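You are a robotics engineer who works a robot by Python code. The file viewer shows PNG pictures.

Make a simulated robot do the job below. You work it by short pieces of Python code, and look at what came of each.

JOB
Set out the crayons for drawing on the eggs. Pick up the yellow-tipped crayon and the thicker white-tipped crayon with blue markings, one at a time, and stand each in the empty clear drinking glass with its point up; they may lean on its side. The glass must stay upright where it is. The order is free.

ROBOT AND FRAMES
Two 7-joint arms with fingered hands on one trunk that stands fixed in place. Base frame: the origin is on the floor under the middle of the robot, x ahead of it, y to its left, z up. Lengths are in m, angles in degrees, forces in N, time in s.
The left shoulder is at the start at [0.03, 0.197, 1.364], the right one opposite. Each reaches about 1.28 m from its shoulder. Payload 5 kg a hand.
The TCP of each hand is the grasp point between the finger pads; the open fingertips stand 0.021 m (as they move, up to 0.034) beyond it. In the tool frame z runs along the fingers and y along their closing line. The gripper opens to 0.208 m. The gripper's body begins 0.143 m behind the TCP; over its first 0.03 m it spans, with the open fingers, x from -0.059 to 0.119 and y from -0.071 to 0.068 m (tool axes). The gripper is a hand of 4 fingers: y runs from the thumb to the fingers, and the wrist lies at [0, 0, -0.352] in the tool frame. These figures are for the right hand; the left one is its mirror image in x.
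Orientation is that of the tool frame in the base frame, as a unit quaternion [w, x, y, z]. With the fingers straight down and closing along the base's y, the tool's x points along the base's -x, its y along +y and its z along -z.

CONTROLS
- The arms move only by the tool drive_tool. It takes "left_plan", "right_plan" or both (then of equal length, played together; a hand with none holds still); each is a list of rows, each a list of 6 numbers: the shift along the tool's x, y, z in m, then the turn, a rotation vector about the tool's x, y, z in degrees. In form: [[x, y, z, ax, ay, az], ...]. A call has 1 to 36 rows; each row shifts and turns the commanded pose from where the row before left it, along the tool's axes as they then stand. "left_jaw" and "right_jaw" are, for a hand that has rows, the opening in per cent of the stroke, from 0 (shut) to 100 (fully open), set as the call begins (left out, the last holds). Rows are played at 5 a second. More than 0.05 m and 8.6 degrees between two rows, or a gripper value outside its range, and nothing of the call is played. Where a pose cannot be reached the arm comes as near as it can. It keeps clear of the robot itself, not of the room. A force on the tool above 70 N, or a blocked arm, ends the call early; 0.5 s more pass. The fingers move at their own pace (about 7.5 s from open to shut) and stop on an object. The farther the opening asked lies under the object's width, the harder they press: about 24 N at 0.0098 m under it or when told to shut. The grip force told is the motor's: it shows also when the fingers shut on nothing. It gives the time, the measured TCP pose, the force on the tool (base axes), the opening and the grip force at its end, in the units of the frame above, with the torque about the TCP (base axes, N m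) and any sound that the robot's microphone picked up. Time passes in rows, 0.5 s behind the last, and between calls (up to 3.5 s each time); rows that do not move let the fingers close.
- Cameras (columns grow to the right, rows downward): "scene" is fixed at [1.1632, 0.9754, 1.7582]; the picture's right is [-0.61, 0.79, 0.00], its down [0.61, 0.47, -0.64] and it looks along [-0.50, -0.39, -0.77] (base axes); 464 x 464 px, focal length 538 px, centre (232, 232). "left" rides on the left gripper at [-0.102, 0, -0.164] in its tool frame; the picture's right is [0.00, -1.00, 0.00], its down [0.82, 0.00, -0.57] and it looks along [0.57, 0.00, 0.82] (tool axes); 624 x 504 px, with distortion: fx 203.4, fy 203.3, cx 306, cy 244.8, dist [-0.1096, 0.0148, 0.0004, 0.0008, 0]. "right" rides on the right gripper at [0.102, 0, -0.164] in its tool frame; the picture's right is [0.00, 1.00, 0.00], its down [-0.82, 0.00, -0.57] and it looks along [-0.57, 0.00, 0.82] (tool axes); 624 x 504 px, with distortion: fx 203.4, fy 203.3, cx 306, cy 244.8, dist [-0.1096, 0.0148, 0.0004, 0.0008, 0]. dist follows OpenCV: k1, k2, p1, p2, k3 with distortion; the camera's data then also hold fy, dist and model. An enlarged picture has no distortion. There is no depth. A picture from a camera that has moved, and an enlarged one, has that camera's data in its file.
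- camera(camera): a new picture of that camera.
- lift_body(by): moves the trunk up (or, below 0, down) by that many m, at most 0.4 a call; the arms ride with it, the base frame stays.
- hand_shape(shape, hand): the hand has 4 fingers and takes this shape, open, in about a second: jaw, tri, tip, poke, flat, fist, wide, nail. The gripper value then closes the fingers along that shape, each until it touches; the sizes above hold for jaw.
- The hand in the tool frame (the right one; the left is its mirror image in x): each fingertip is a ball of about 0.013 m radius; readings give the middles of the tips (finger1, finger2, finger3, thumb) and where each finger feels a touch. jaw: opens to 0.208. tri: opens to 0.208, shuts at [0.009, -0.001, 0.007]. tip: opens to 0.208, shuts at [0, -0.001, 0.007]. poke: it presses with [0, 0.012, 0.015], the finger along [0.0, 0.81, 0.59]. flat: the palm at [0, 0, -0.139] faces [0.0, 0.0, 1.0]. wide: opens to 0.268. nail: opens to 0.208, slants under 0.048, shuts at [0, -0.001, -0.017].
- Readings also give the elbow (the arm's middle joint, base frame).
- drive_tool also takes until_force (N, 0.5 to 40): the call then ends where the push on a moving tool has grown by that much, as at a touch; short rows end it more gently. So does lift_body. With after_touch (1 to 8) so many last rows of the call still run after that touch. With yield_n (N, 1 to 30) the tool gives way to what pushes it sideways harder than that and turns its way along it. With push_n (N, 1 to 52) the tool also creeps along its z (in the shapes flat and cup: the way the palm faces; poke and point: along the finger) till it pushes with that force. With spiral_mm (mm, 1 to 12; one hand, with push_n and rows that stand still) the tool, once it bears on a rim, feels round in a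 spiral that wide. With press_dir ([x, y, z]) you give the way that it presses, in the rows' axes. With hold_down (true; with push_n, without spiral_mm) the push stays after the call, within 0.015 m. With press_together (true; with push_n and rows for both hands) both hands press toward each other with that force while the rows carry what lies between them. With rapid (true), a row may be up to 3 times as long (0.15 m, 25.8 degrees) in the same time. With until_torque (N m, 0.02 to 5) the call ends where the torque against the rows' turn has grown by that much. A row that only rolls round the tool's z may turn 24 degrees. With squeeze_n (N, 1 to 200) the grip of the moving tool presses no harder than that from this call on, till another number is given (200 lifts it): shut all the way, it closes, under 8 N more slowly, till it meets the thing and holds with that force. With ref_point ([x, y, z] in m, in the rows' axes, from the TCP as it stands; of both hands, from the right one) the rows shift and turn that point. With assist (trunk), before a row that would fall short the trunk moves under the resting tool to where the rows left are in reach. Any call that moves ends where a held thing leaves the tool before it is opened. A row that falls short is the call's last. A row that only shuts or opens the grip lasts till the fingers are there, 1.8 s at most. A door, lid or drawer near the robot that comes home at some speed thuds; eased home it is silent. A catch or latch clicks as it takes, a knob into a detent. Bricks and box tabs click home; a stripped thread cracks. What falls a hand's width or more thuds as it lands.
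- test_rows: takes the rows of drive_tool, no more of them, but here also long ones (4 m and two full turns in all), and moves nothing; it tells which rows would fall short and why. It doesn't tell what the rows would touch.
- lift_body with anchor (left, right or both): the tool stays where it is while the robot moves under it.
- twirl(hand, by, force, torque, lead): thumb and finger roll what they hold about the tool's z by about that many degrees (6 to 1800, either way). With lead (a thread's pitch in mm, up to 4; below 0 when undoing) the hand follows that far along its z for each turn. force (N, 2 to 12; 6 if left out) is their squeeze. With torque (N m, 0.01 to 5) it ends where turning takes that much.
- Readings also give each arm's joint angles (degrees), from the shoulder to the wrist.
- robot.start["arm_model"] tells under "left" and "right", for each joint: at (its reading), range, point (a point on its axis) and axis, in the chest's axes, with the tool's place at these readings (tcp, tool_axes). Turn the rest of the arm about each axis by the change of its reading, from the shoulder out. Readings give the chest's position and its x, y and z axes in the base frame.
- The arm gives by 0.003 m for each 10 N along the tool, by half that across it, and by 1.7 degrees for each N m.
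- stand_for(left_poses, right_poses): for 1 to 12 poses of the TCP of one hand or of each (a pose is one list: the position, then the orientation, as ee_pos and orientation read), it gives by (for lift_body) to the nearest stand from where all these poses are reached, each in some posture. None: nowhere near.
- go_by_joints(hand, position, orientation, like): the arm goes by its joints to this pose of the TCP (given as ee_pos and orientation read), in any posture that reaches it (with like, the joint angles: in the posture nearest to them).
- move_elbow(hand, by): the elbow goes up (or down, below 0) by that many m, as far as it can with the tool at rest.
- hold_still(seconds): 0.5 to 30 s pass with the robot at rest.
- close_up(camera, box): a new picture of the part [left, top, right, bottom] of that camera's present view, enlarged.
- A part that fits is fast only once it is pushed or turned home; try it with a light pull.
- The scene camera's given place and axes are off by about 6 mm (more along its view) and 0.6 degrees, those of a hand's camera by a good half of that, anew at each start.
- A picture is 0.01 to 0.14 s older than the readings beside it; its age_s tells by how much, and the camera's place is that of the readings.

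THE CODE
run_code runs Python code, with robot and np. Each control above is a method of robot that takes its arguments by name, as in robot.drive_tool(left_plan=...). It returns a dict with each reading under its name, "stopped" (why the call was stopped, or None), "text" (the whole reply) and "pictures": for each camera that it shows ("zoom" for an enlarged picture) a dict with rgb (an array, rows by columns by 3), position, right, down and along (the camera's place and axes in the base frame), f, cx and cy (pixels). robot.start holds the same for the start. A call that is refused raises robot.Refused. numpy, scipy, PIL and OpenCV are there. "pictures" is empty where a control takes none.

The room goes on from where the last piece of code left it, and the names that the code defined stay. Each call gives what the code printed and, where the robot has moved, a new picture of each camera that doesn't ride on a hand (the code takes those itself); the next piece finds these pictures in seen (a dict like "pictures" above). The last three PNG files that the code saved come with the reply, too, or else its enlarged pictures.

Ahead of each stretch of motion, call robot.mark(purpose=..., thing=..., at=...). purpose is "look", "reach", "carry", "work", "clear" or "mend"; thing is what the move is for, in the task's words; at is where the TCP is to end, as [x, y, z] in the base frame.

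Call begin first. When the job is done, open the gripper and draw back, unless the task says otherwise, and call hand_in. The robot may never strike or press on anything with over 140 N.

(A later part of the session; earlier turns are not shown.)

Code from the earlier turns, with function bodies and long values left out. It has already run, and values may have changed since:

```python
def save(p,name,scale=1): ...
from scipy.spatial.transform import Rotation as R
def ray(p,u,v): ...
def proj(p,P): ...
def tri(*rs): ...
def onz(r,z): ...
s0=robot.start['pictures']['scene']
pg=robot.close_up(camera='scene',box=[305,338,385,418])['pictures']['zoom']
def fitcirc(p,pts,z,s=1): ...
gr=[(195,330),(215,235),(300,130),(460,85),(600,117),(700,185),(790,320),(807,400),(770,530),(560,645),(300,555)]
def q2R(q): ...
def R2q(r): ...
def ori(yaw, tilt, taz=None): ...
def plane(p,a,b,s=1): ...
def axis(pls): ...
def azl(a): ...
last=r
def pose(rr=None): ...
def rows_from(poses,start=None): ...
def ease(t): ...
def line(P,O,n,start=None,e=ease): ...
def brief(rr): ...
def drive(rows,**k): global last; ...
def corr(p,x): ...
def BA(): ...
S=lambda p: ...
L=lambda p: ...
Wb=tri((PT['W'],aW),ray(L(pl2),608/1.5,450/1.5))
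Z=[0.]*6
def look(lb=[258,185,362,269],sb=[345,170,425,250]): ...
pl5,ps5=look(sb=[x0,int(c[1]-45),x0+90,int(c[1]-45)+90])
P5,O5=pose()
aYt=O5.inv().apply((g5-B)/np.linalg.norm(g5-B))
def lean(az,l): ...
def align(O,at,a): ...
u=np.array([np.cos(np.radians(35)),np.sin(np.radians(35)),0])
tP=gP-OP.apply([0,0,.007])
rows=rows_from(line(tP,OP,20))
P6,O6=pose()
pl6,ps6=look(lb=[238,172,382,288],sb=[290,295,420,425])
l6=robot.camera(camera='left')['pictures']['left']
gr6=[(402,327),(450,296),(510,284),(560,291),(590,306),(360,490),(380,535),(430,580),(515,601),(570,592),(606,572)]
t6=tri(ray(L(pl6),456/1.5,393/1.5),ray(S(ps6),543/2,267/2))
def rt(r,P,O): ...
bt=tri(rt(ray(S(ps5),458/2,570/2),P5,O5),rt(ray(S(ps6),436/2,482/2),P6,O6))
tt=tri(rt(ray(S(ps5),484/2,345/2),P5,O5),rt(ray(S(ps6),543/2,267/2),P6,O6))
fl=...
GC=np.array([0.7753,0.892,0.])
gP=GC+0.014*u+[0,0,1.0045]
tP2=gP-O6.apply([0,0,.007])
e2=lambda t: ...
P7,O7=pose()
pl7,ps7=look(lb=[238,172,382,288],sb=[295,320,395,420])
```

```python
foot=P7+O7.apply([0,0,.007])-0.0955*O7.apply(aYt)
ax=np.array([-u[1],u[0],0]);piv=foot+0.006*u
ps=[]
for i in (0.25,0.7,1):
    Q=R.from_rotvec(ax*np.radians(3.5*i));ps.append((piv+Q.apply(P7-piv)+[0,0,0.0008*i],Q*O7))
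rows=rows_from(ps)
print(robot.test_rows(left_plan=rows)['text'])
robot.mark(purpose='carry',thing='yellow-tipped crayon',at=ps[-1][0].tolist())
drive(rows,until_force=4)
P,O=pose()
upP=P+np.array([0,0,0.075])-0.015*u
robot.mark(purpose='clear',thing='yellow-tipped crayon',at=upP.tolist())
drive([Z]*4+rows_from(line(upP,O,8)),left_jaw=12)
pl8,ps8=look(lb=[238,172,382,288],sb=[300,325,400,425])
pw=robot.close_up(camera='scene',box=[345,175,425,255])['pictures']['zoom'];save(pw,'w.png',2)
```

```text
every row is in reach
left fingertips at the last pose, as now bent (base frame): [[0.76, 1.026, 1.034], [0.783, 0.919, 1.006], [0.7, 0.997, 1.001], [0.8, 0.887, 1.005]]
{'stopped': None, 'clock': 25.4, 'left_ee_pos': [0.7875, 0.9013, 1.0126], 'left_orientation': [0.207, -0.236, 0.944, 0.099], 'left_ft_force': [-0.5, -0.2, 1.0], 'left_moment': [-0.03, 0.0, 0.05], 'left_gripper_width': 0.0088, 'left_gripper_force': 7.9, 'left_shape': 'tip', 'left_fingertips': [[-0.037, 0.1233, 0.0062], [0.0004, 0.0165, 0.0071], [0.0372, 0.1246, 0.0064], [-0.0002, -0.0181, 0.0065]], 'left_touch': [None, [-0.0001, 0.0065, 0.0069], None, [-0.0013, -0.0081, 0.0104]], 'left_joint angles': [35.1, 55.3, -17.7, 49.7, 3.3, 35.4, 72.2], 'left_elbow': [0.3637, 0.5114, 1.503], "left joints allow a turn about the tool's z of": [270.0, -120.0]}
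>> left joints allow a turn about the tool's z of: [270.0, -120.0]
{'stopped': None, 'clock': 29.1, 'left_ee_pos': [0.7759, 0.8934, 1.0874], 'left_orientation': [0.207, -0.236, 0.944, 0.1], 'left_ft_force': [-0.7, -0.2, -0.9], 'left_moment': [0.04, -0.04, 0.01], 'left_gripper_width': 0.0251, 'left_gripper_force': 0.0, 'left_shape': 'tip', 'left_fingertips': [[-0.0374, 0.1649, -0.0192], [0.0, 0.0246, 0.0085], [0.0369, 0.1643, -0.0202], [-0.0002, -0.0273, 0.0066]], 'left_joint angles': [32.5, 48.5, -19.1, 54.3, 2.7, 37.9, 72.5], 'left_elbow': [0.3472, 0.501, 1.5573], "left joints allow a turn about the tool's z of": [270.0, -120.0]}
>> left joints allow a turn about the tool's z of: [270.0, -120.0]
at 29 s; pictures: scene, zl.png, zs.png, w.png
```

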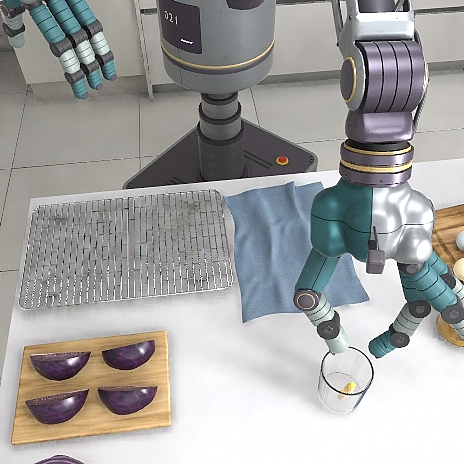

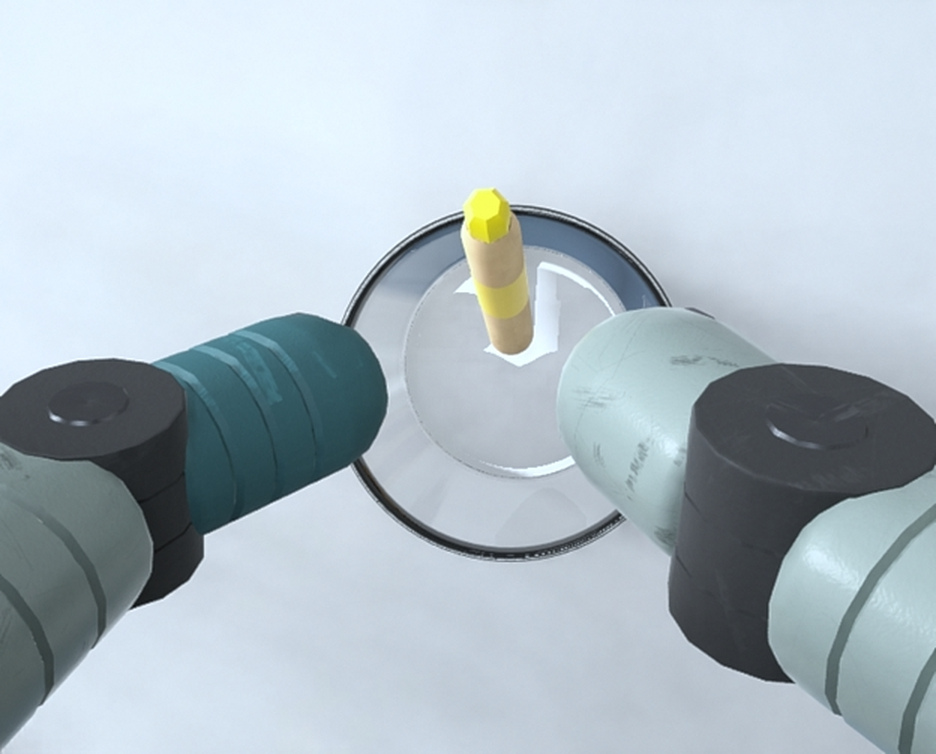

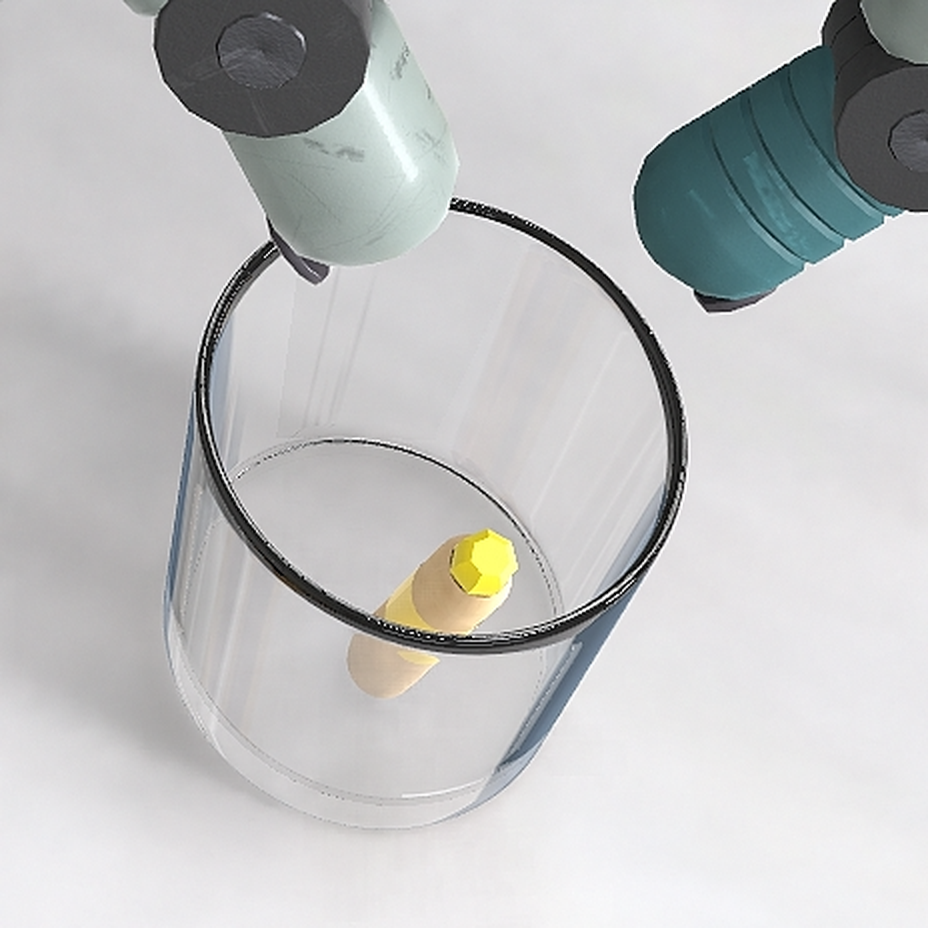

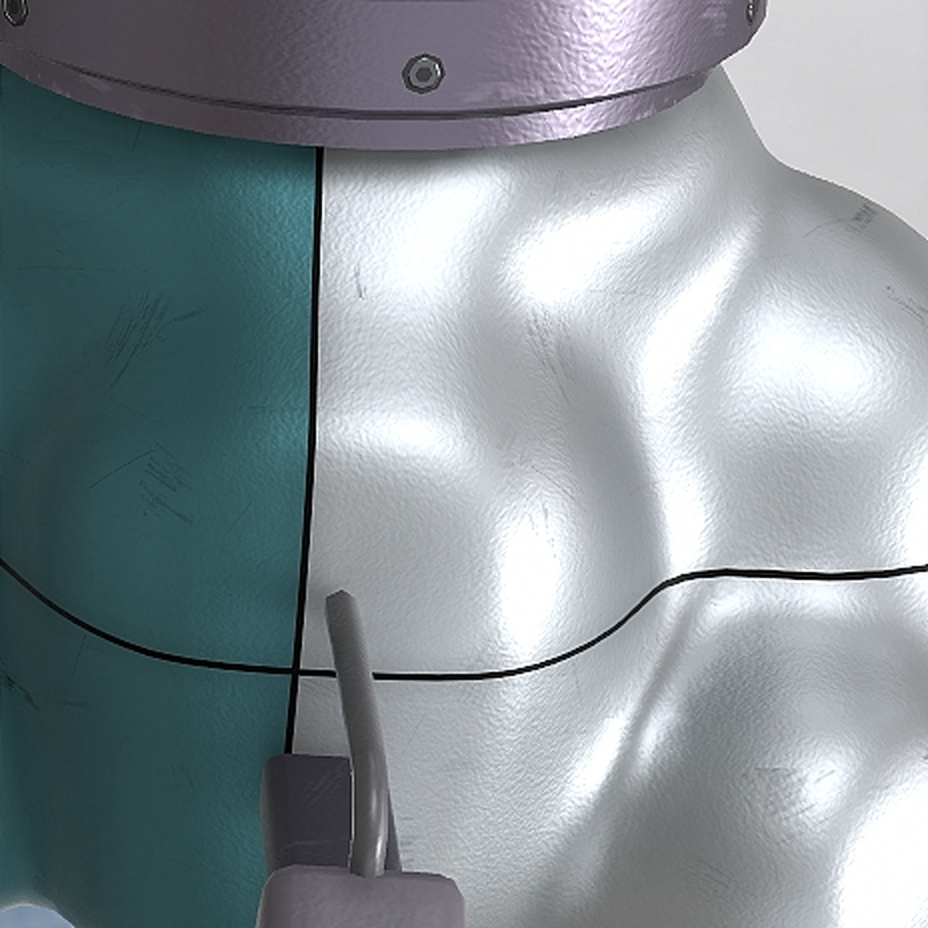

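```python
gr8=[(196,395),(215,305),(270,243),(460,198),(560,240),(650,330),(688,440),(660,550),(590,622),(490,645),(380,625),(280,570),(215,480)]
print(fitcirc(S(ps8),gr8,0.99,2))
print(fitcirc(L(pl8),[(342,322),(380,257),(440,216),(520,204),(600,228),(650,270),(672,305),(352,465),(400,527),(505,561),(580,546),(625,517)],0.99,1.5))
Y8=tri(ray(L(pl8),486/1.5,204/1.5),ray(S(ps8),490/2,555/2));print('Y tip',Y8,'foot',onz(ray(L(pl8),512/1.5,334/1.5),0.912))
W5=tri(ray(L(pl5),413/1.5,568/1.5),ray(S(ps5),596/2,596/2));print('W',W5)
aW=axis([plane(S(ps5),(596,596),(440,692),2),plane(L(pl5),(413,568),(530,533),1.5)]);print(aW,azl(aW))
v=W5[0]-Wb[0];print(np.linalg.norm(v),azl(v/np.linalg.norm(v)))
```

```text
(array([0.7772, 0.8912, 0.0399]), np.float64(0.0008278123890846645))
(array([0.7754, 0.8907, 0.04  ]), np.float64(0.0006002464658864948))
Y tip (array([0.8072, 0.9124, 1.0178]), [0.0, 0.0]) foot [0.7815 0.8966 0.912 ]
W (array([0.4464, 0.8046, 1.0073]), [0.0009, 0.0009])
[0.3281 0.3545 0.8756] (47.2, 28.9)
0.11416860827808298 (48.2, 28.4)
at 29 s; pictures: none, as the robot has not moved
```

```python
aW=lean(48,28.5);GW=W5[0]-0.015*aW
OW=ori(46,0)
pre=GW+np.array([0.005,0.003,0.007+0.048])
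robot.mark(purpose='reach',thing='white-tipped crayon with blue markings',at=pre.tolist())
ps=line(pre,OW,20)
ps=[(p+[0,0,0.02*np.sin(np.pi*ease((i+1)/20))],o) for i,(p,o) in enumerate(ps)]
rows=rows_from(ps)
print(robot.test_rows(left_plan=rows)['text'])
drive(rows,left_jaw=15)
pl9,ps9=look(lb=[248,165,372,265],sb=[345,165,435,255])
print(proj(L(pl9),W5[0])*1.5,proj(S(ps9),W5[0])*2)
```

```text
every row is in reach
left fingertips at the last pose, as now bent (base frame): [[0.355, 0.943, 1.067], [0.429, 0.82, 1.04], [0.303, 0.89, 1.068], [0.467, 0.783, 1.042]]
{'stopped': None, 'clock': 33.4, 'left_ee_pos': [0.4469, 0.8029, 1.048], 'left_orientation': [0.002, -0.388, 0.922, -0.001], 'left_ft_force': [0.0, -0.2, 0.7], 'left_moment': [-0.02, -0.05, 0.0], 'left_gripper_width': 0.0302, 'left_gripper_force': 0.0, 'left_shape': 'tip', 'left_fingertips': [[-0.0374, 0.1649, -0.0192], [0.0004, 0.0278, 0.0078], [0.0369, 0.1643, -0.0202], [-0.0002, -0.0308, 0.0062]], 'left_joint angles': [35.5, 31.1, -25.9, 86.6, 3.0, 47.8, 77.8], 'left_elbow': [0.2462, 0.4979, 1.6711], "left joints allow a turn about the tool's z of": [280.0, -130.0]}
>> left joints allow a turn about the tool's z of: [280.0, -130.0]
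[[450.3371 386.3773]] [[549.8895 452.4335]]
at 33 s; pictures: scene, zl.png, zs.png
```

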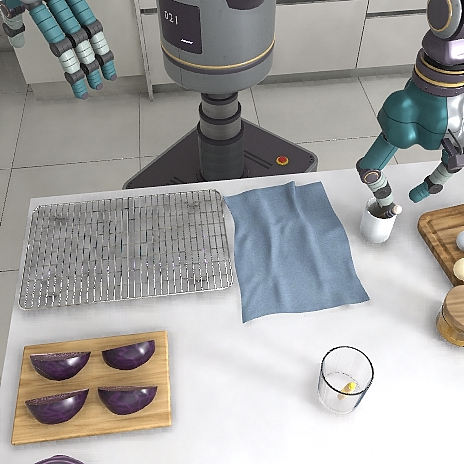

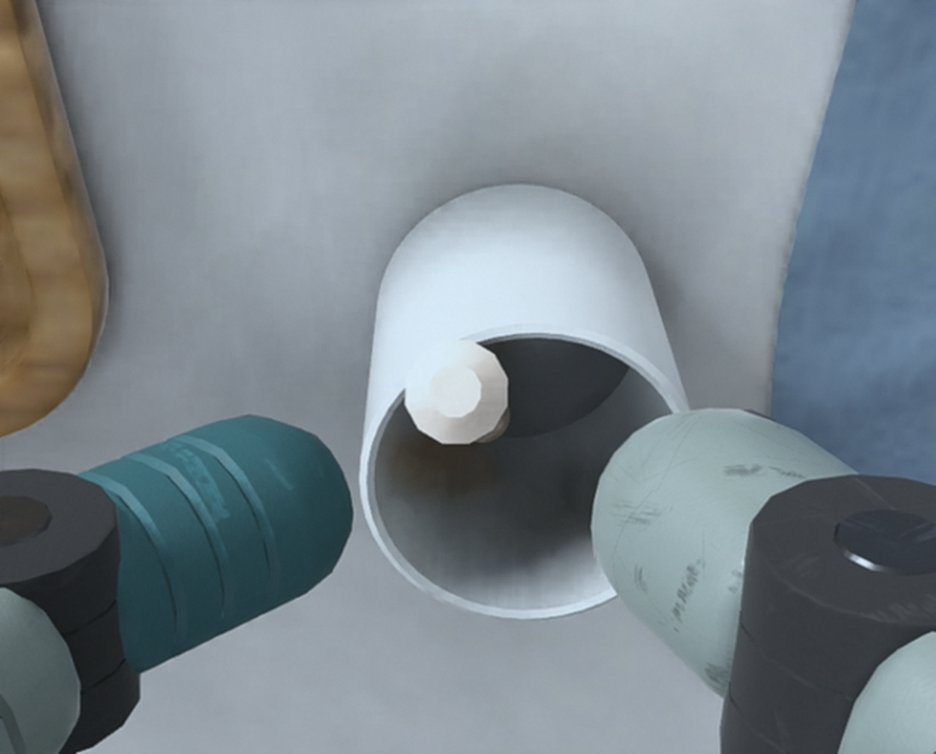

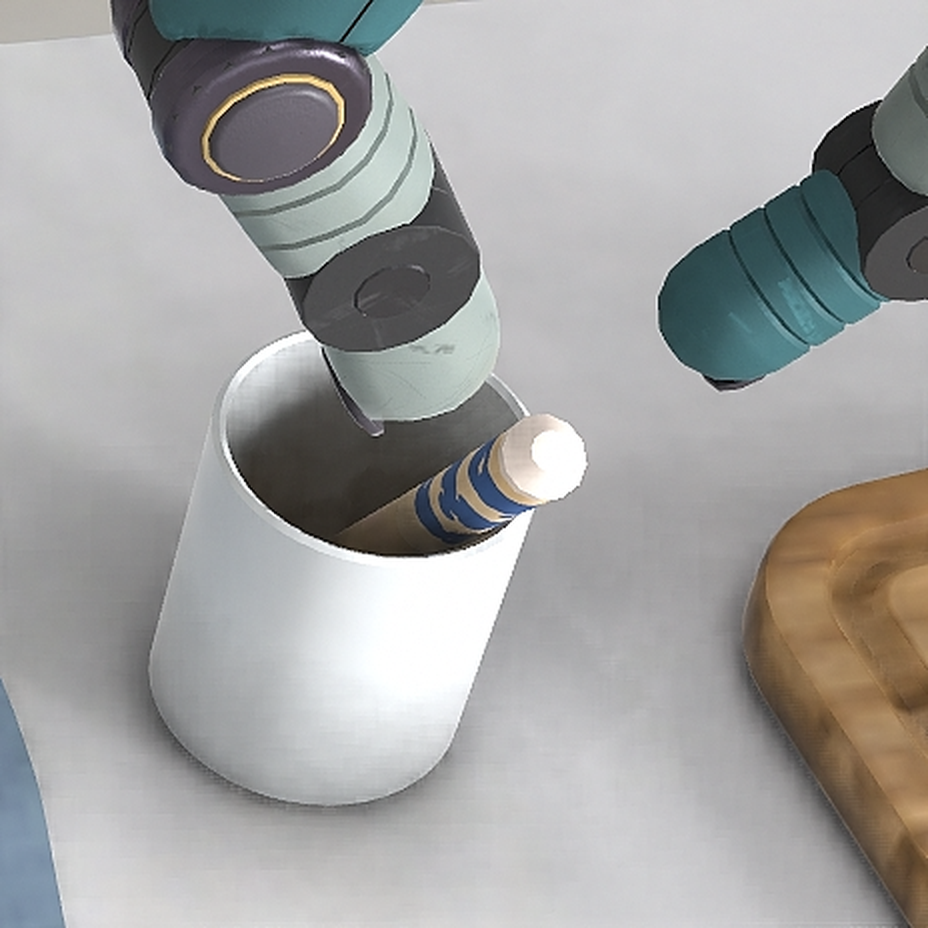

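```python
W9=tri(ray(L(pl9),455/1.5,390/1.5),ray(L(pl5),413/1.5,568/1.5),ray(S(ps9),553/2,452/2));print(W9)
print(tri(ray(L(pl9),455/1.5,390/1.5),ray(S(ps9),553/2,452/2)))
GW=W9[0]-0.015*aW
tW=GW-OW.apply([0,0,.007])
robot.mark(purpose='reach',thing='white-tipped crayon with blue markings',at=tW.tolist())
drive(rows_from(line(tW,OW,9)),until_force=3)
pl10,ps10=look()
P,O=pose();print(P-tW,proj(L(pl10),[W9[0],GW,P+O.apply([0,0,.007])])*1.5)
```

```text
(array([0.4468, 0.8044, 1.0079]), [0.0004, 0.0007, 0.0009])
(array([0.4472, 0.8049, 1.009 ]), [0.0006, 0.0006])
{'stopped': None, 'clock': 36.6, 'left_ee_pos': [0.4421, 0.7999, 1.0001], 'left_orientation': [-0.002, -0.392, 0.92, -0.002], 'left_ft_force': [-0.5, -0.1, -1.0], 'left_moment': [-0.04, 0.01, 0.0], 'left_gripper_width': 0.0302, 'left_gripper_force': 0.1, 'left_shape': 'tip', 'left_fingertips': [[-0.0374, 0.1649, -0.0192], [0.0004, 0.0278, 0.0078], [0.0369, 0.1643, -0.0202], [-0.0002, -0.0308, 0.0062]], 'left_joint angles': [37.0, 34.4, -25.3, 87.5, 4.5, 43.8, 77.1], 'left_elbow': [0.2593, 0.5114, 1.6423], "left joints allow a turn about the tool's z of": [290.0, -130.0]}
>> left joints allow a turn about the tool's z of: [290.0, -130.0]
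[ 0.0001  0.0009 -0.0016] [[479.3239 444.8827]
 [478.2842 436.1851]
 [473.2206 423.4661]]
at 37 s; pictures: scene, zl.png, zs.png
```

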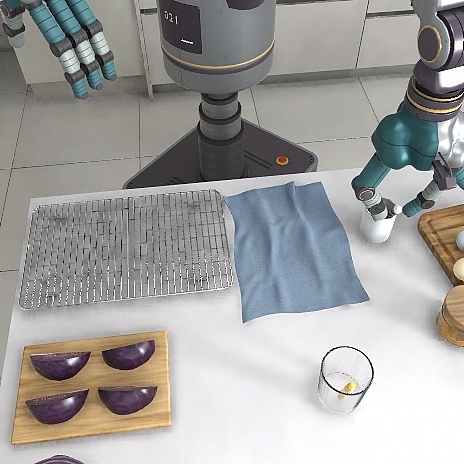

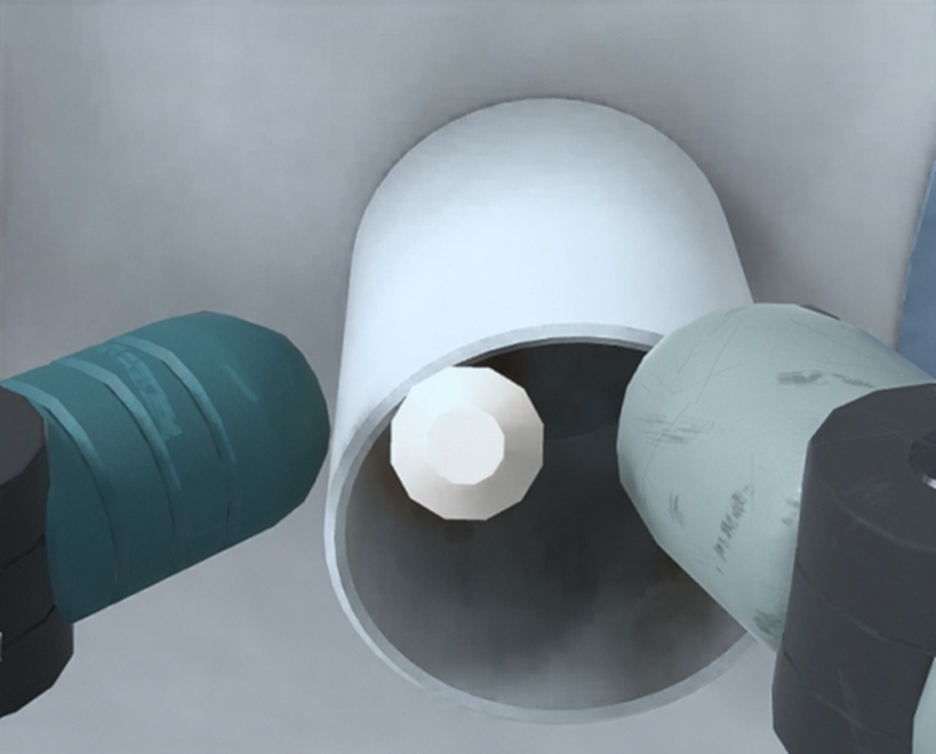

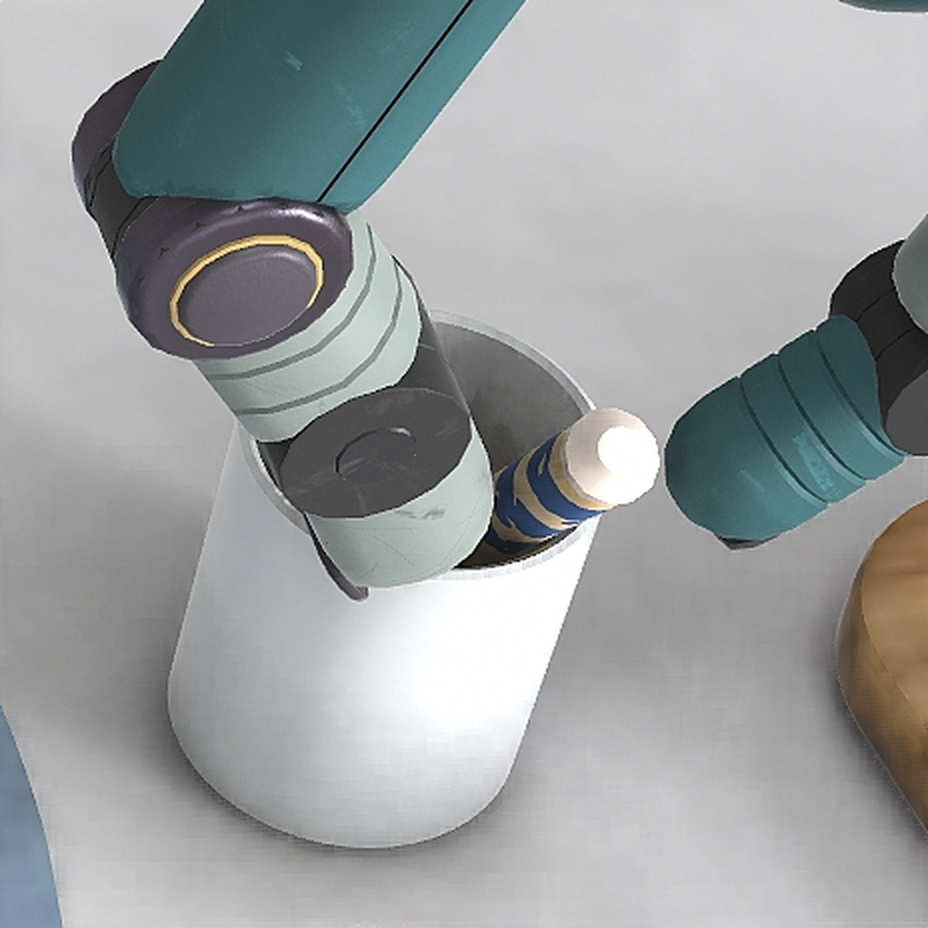

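```python
drive([[0.0005,0,-0.001,0,0,0],Z,Z],left_jaw=0,squeeze_n=8)
pl11,ps11=look()
ok=0.009<last['left_gripper_width']<0.018 and last['left_gripper_force']>6 and last['left_touch'][1] and last['left_touch'][3]
if ok and abs(last['left_touch'][1][0])<0.003:
    Pg,Og=pose();aWt=Og.inv().apply(aW);print(aWt)
    up=Pg+0.135*lean(47,26)
    robot.mark(purpose='carry',thing='white-tipped crayon with blue markings',at=up.tolist())
    drive(rows_from(line(up,Og,12)))
    P12,O12=pose();c=proj(S(s0),P12+O12.apply([0,0,.007])-0.04*aW)[0];print(c)
    x0=int(min(c[0]-55,364));pl12,ps12=look(sb=[x0,int(c[1]-45),x0+100,int(c[1]-45)+100])
    pg12=robot.close_up(camera='scene',box=[305,338,385,418])['pictures']['zoom'];save(pg12,'g.png')
```

```text
{'stopped': None, 'clock': 37.7, 'left_ee_pos': [0.4426, 0.7998, 1.0022], 'left_orientation': [-0.002, -0.392, 0.92, -0.002], 'left_ft_force': [-1.1, -0.3, 0.4], 'left_mean force': [0.21, -0.14, -0.19], 'left_moment': [0.01, -0.04, -0.01], 'left_gripper_width': 0.0087, 'left_gripper_force': 8.4, 'left_shape': 'tip', 'left_fingertips': [[-0.0374, 0.1649, -0.0192], [-0.0003, 0.0206, 0.0092], [0.0369, 0.1643, -0.0202], [0.0006, -0.02, 0.0054]], 'left_touch': [None, [-0.0011, 0.0091, 0.0084], None, [0.0011, -0.0058, 0.0079]], 'left_joint angles': [36.9, 34.3, -25.3, 87.6, 4.5, 43.8, 77.2], 'left_elbow': [0.2604, 0.5079, 1.6487], "left joints allow a turn about the tool's z of": [290.0, -130.0]}
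>> left joints allow a turn about the tool's z of: [290.0, -130.0]
at 38 s; pictures: scene, zl.png, zs.png
```

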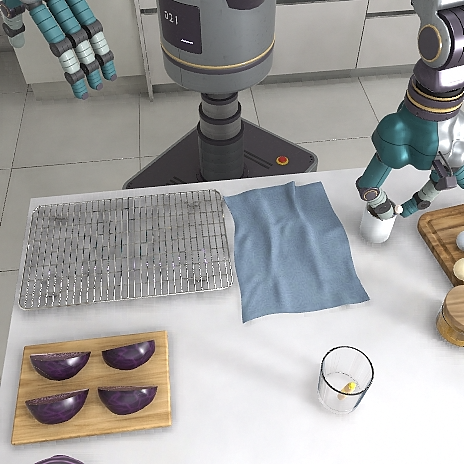

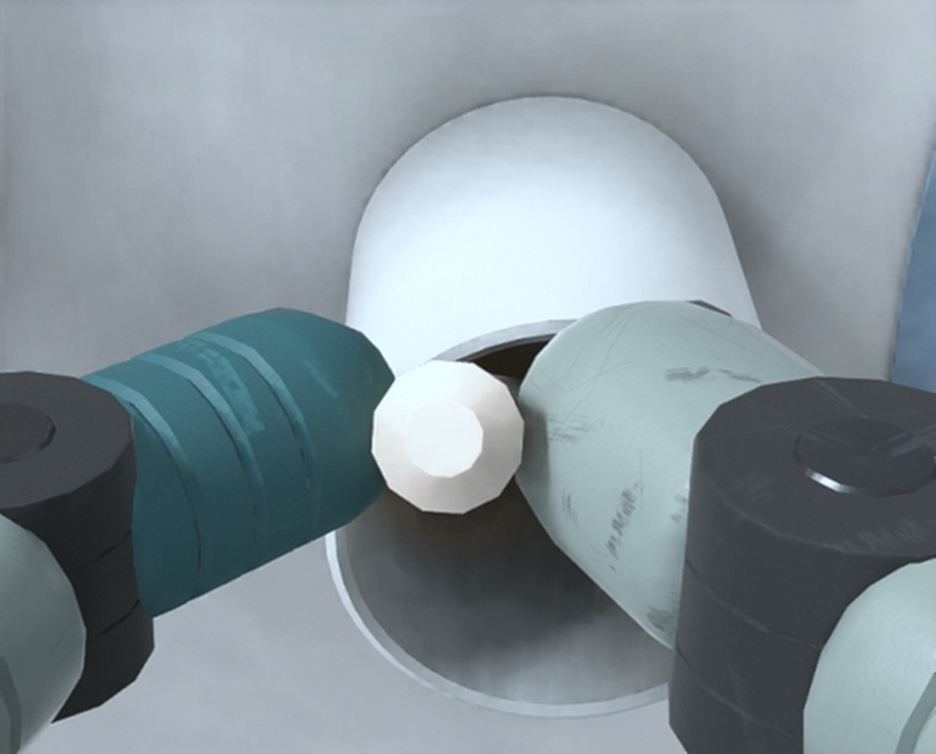

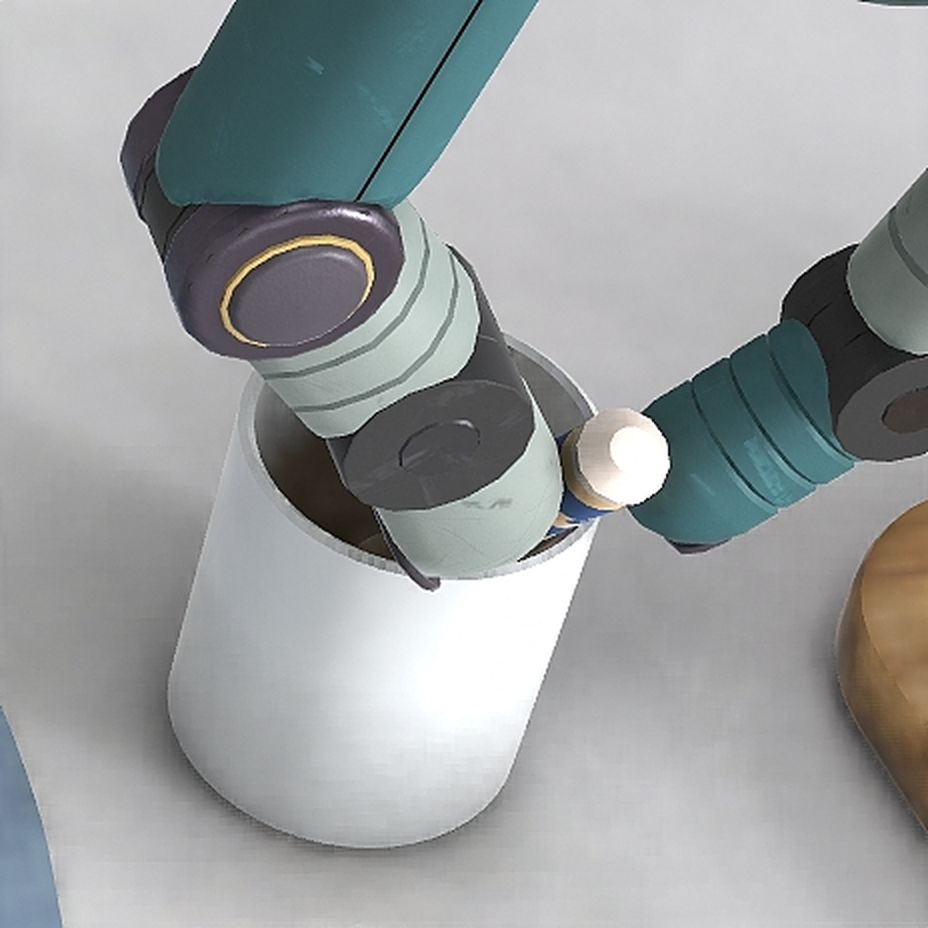

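```python
Pg,Og=pose();aWt=Og.inv().apply(aW);print(aWt)
up=Pg+0.14*lean(48,26)
robot.mark(purpose='carry',thing='white-tipped crayon with blue markings',at=up.tolist())
drive(rows_from(line(up,Og,12)))
P12,O12=pose();c=proj(S(s0),P12+O12.apply([0,0,.007])-0.04*aW)[0];print(c)
x0=int(min(c[0]-55,364));pl12,ps12=look(sb=[x0,int(c[1]-45),x0+100,int(c[1]-45)+100])
pg12=robot.close_up(camera='scene',box=[305,338,385,418])['pictures']['zoom'];save(pg12,'g.png')
```

```text
[-0.4723  0.0135 -0.8813]
{'stopped': None, 'clock': 41.1, 'left_ee_pos': [0.4835, 0.8432, 1.1274], 'left_orientation': [-0.001, -0.392, 0.92, -0.002], 'left_ft_force': [1.0, 0.4, -0.3], 'left_moment': [0.05, -0.04, 0.05], 'left_gripper_width': 0.0113, 'left_gripper_force': 8.3, 'left_shape': 'tip', 'left_fingertips': [[-0.0371, 0.1244, 0.0054], [0.0, 0.0191, 0.0079], [0.0368, 0.1246, 0.0058], [-0.0003, -0.0185, 0.0061]], 'left_touch': [None, [-0.0004, 0.0084, 0.0069], None, [-0.0007, -0.0059, 0.0061]], 'left_joint angles': [34.9, 32.3, -26.9, 72.6, 3.5, 60.9, 78.8], 'left_elbow': [0.2556, 0.4959, 1.6611], "left joints allow a turn about the tool's z of": [280.0, -120.0]}
>> left joints allow a turn about the tool's z of: [280.0, -120.0]
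[415.2499 193.3505]
at 41 s; pictures: scene, zl.png, zs.png, g.png
```

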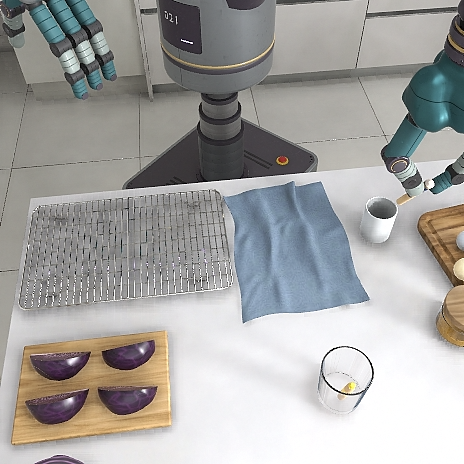

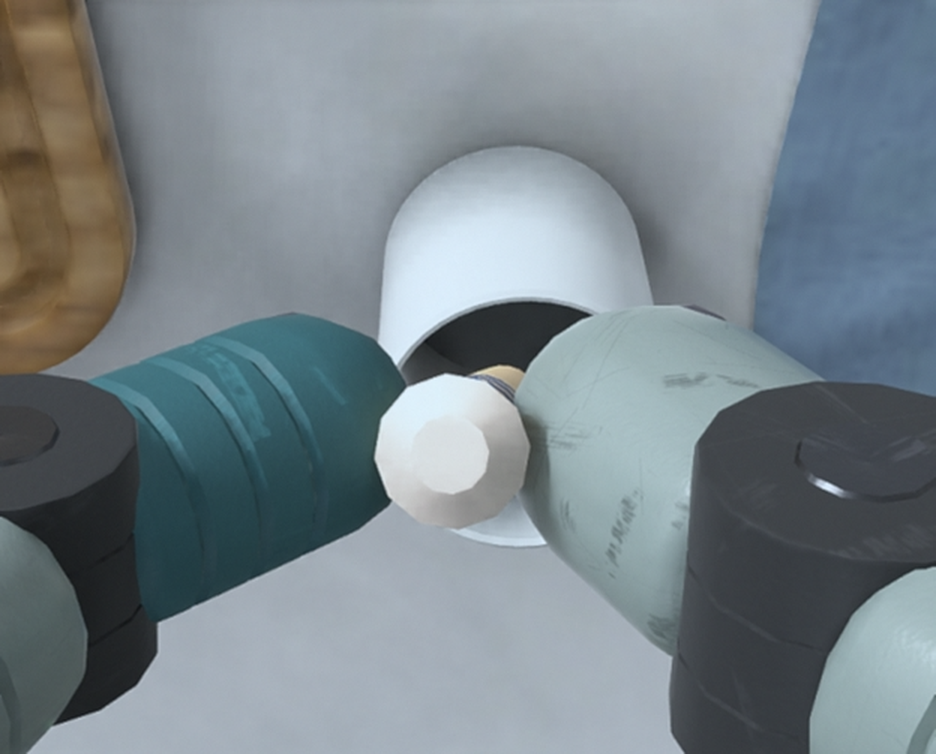

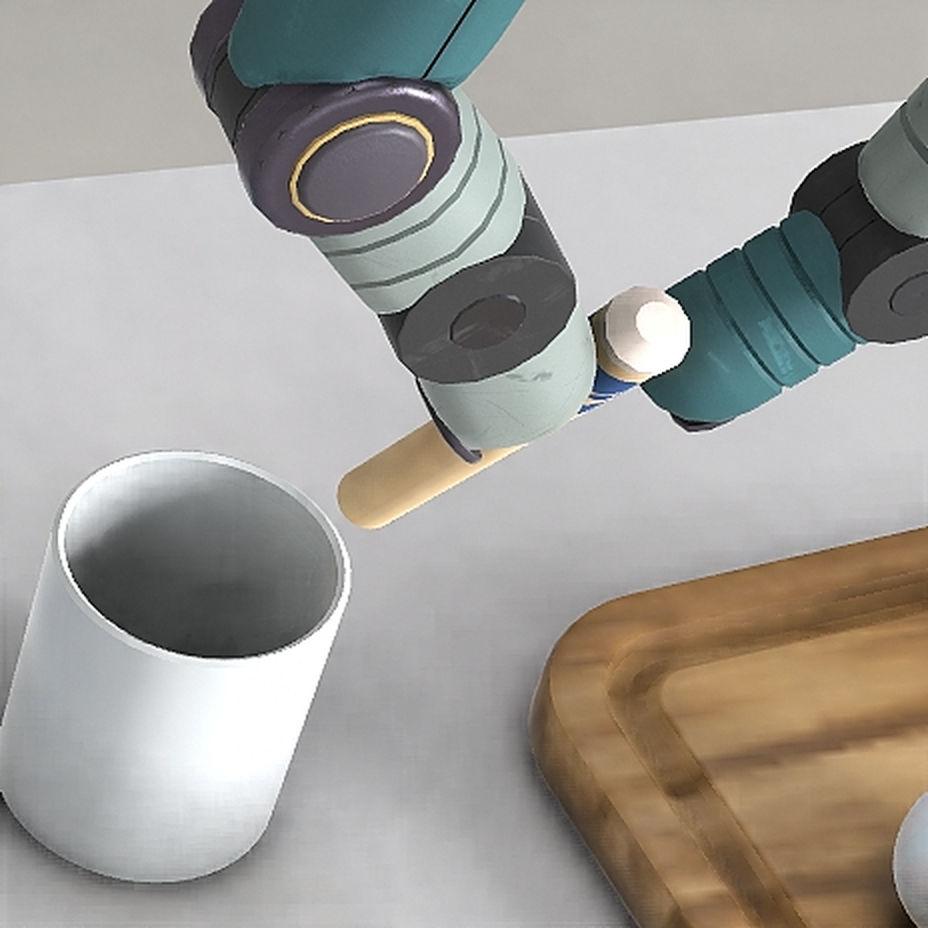

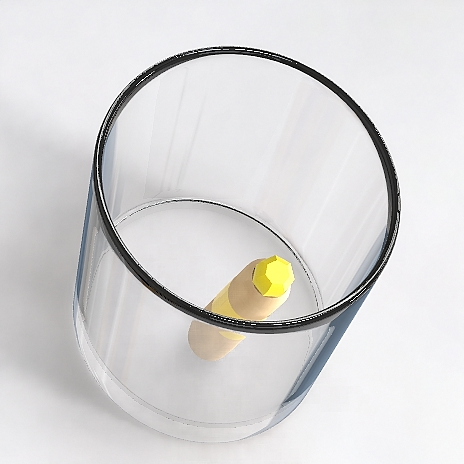

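```python
tw=tri(ray(L(pl12),450/1.5,455/1.5),ray(S(ps12),656/2,324/2));twt=O12.inv().apply(tw[0]-P12);print(tw,twt)
fw=tri(ray(L(pl12),497/1.5,414/1.5),ray(S(ps12),369/2,495/2));fwt=O12.inv().apply(fw[0]-P12);print(fw,fwt,np.linalg.norm(twt-fwt))
aWt=(twt-fwt)/np.linalg.norm(twt-fwt);print(aWt)
GC=np.array([0.7758,0.891,0.])
aD=lean(215,11.5);OP=align(ori(38,38),aWt,aD);print(OP.apply([0,0,1]),OP.apply([0,1,0]))
footH=GC-0.0105*u+[0,0,1.03]
tP=footH-OP.apply(fwt);print(tP)
rows=rows_from(line(tP,OP,20))
tr=robot.test_rows(left_plan=rows+rows_from([(tP-[0,0,.12],OP)],(tP,OP)))['text'];print(tr)
if 'every row' in tr and 0.105<np.linalg.norm(twt-fwt)<0.125:
    robot.mark(purpose='carry',thing='white-tipped crayon with blue markings',at=tP.tolist())
    drive(rows)
    P13,O13=pose()
    pl13,ps13=look(lb=[238,172,382,288],sb=[290,285,425,420])
    print(proj(S(ps13),[P13+O13.apply(fwt),P13+O13.apply(twt)])*2)
```

```text
(array([0.4865, 0.8492, 1.1365]), [0.0006, 0.0006]) [-0.0064  0.002  -0.0092]
(array([0.4544, 0.8037, 1.0358]), [0.0011, 0.0011]) [ 0.0483 -0.0061  0.0918] 0.11508225122940503
[-0.4753  0.0702 -0.877 ]
[ 0.4728  0.437  -0.7652] [-0.625   0.7784  0.0583]
[0.75   0.8714 1.1315]
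every row is in reach
left fingertips at the last pose, as now bent (base frame): [[0.697, 0.988, 1.039], [0.741, 0.891, 1.007], [0.651, 0.955, 0.992], [0.763, 0.86, 1.007]]
{'stopped': None, 'clock': 45.3, 'left_ee_pos': [0.7491, 0.8711, 1.1316], 'left_orientation': [0.311, -0.303, 0.89, 0.14], 'left_ft_force': [0.4, 0.2, 0.1], 'left_moment': [-0.03, -0.01, 0.03], 'left_gripper_width': 0.0113, 'left_gripper_force': 8.1, 'left_shape': 'tip', 'left_fingertips': [[-0.0371, 0.1244, 0.0054], [0.0, 0.0191, 0.0079], [0.0372, 0.1245, 0.0066], [-0.0003, -0.0185, 0.0061]], 'left_touch': [None, [0.0001, 0.0069, 0.0071], None, [0.0002, -0.0064, 0.0054]], 'left_joint angles': [24.0, 36.5, -25.9, 81.5, 3.2, 10.5, 81.7], 'left_elbow': [0.3121, 0.4587, 1.6557], "left joints allow a turn about the tool's z of": [310.0, -140.0]}
>> left joints allow a turn about the tool's z of: [310.0, -140.0]
[[425.2289 444.323 ]
 [508.8186  72.1507]]
at 45 s; pictures: scene, zl.png, zs.png
```

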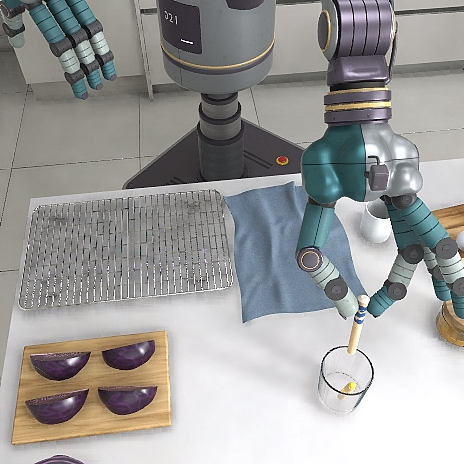

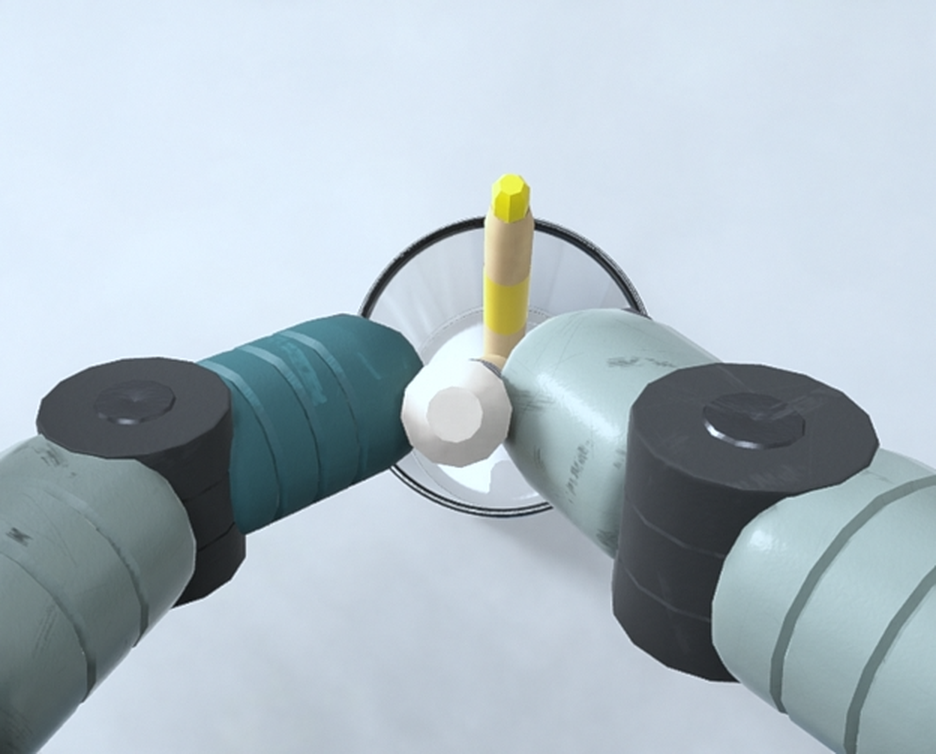

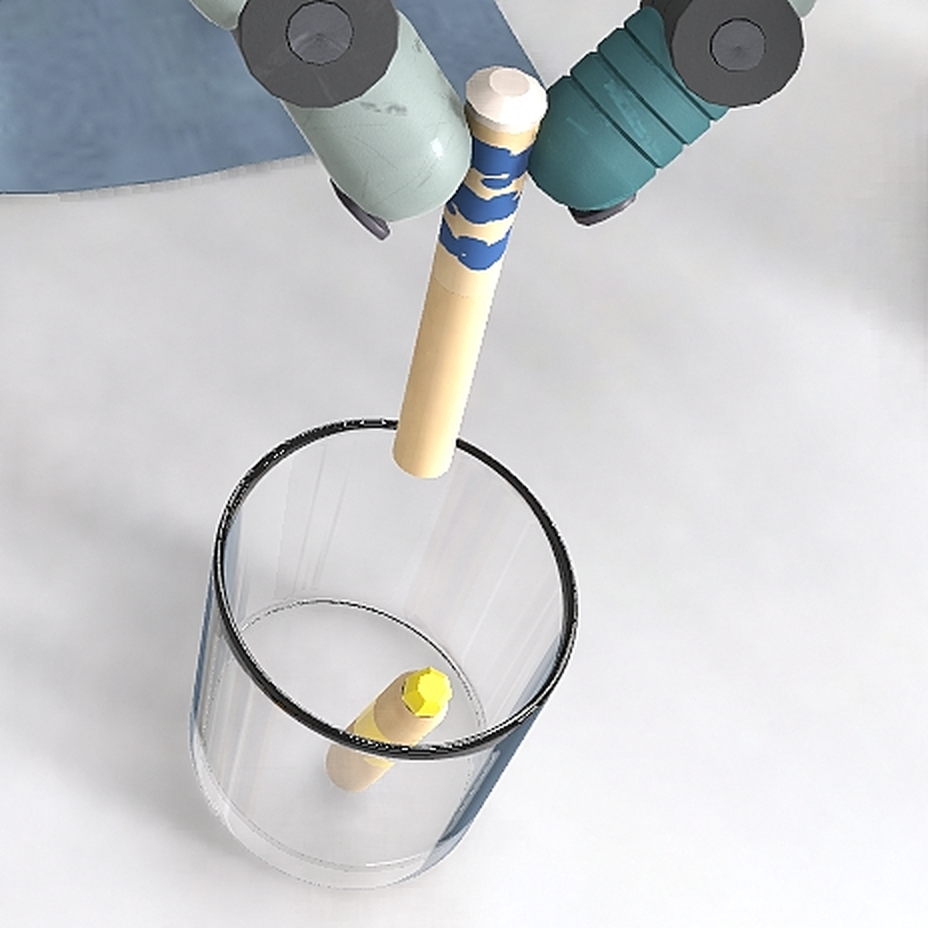

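```python
t13=tri(ray(L(pl13),454/1.5,414/1.5),ray(S(ps13),509/2,82/2));f13=tri(ray(L(pl13),488/1.5,388/1.5),ray(S(ps13),424/2,457/2))
print(t13,f13,P13+O13.apply(fwt));a=t13[0]-f13[0];print(np.linalg.norm(a),azl(a/np.linalg.norm(a)))
print(fitcirc(L(pl13),[(359,315),(390,262),(440,227),(482,216),(535,217),(590,240),(630,280),(648,315),(390,468),(440,504),(500,518),(553,510)],0.99,1.5))
fwt2=0.5*(fwt+O13.inv().apply(f13[0]-P13))
tP2=GC-0.0108*u+[0,0,0.9100]-O13.apply(fwt2);print(tP2)
rows=rows_from(line(tP2,O13,18,e=e2))
tr=robot.test_rows(left_plan=rows)['text'];print(tr)
if 'every row' in tr and np.linalg.norm((tP2-P13)[:2])<0.005:
    robot.mark(purpose='carry',thing='white-tipped crayon with blue markings',at=tP2.tolist())
    drive(rows,until_force=2)
    P14,O14=pose();print(P14-tP2,P14+O14.apply(fwt2))
    pl14,ps14=look(lb=[238,162,382,278],sb=[295,315,400,420])
```

```text
(array([0.7478, 0.8727, 1.1405]), [0.0004, 0.0004]) (array([0.7656, 0.8855, 1.0246]), [0.0002, 0.0002]) [0.7659 0.8847 1.03  ]
0.11792380597459508 (-144.2, 10.8)
(array([0.7763, 0.8911, 0.04  ]), np.float64(0.00029828208659054417))
[0.7503 0.8708 1.0143]
every row is in reach
left fingertips at the last pose, as now bent (base frame): [[0.699, 0.988, 1.042], [0.742, 0.891, 1.01], [0.652, 0.955, 0.995], [0.765, 0.86, 1.01]]
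{'stopped': None, 'clock': 50.8, 'left_ee_pos': [0.7504, 0.8709, 1.0149], 'left_orientation': [0.311, -0.303, 0.89, 0.14], 'left_ft_force': [0.4, 0.5, 0.6], 'left_moment': [0.01, 0.02, 0.0], 'left_gripper_width': 0.0108, 'left_gripper_force': 7.9, 'left_shape': 'tip', 'left_fingertips': [[-0.0371, 0.1244, 0.0054], [-0.0012, 0.0174, 0.0081], [0.0372, 0.1245, 0.0066], [-0.0001, -0.0191, 0.0064]], 'left_touch': [None, [0.0004, 0.0077, 0.0074], None, [0.0, -0.0052, 0.006]], 'left_joint angles': [29.8, 45.0, -21.0, 80.6, 5.2, 2.0, 79.5], 'left_elbow': [0.3404, 0.4885, 1.5881], "left joints allow a turn about the tool's z of": [330.0, -160.0]}
>> left joints allow a turn about the tool's z of: [330.0, -160.0]
[0.0001 0.0001 0.0006] [0.767  0.8849 0.9106]
at 51 s; pictures: scene, zl.png, zs.png
```

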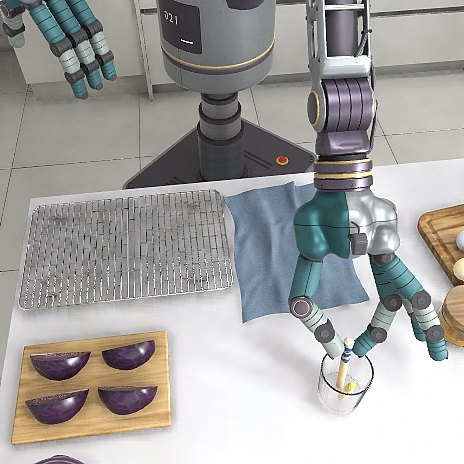

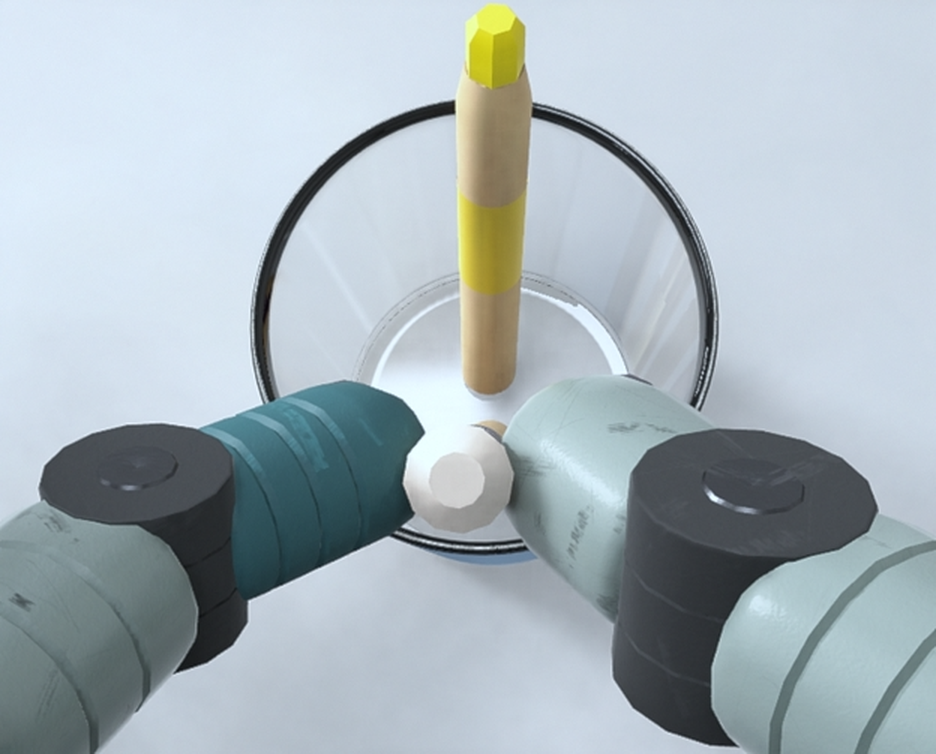

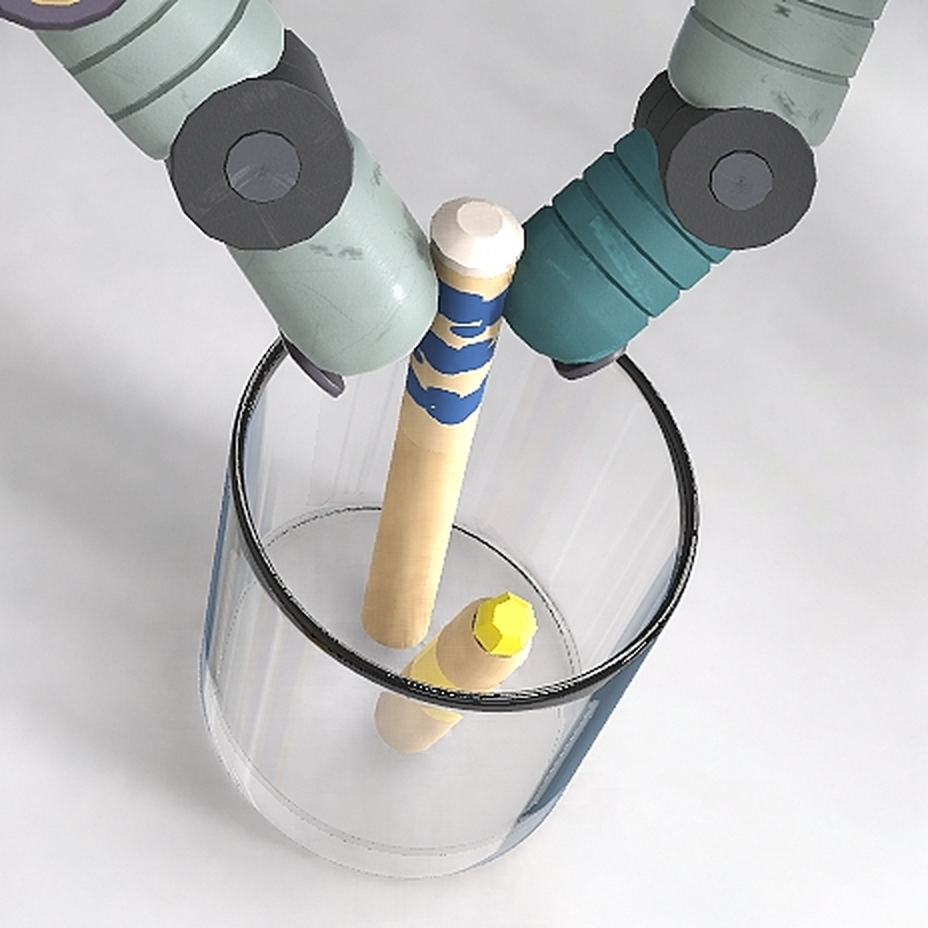

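```python
t14=tri(ray(L(pl14),456/1.5,480/1.5),ray(S(ps14),480/2,218/2));f14=tri(ray(L(pl14),490/1.5,454/1.5),ray(S(ps14),396/2,622/2))
print(t14,f14,np.linalg.norm(t14[0]-f14[0]))
print('yellow foot',tri(ray(L(pl14),489/1.5,372/1.5),ray(L(pl8),512/1.5,334/1.5)))
print('yellow tip',tri(ray(L(pl14),496/1.5,19/1.5),ray(S(ps14),510/2,617/2)))
pz=robot.close_up(camera='scene',box=[318,362,366,410])['pictures']['zoom'];save(pz,'z.png',2)
```

```text
(array([0.7509, 0.8728, 1.0251]), [0.0002, 0.0002]) (array([0.7689, 0.886 , 0.9097]), [0.0005, 0.0005]) 0.1174941215427626
yellow foot (array([0.7821, 0.8963, 0.9208]), [0.0002, 0.0002])
yellow tip (array([0.8087, 0.9127, 1.0209]), [0.0002, 0.0002])
at 51 s; pictures: z.png
```

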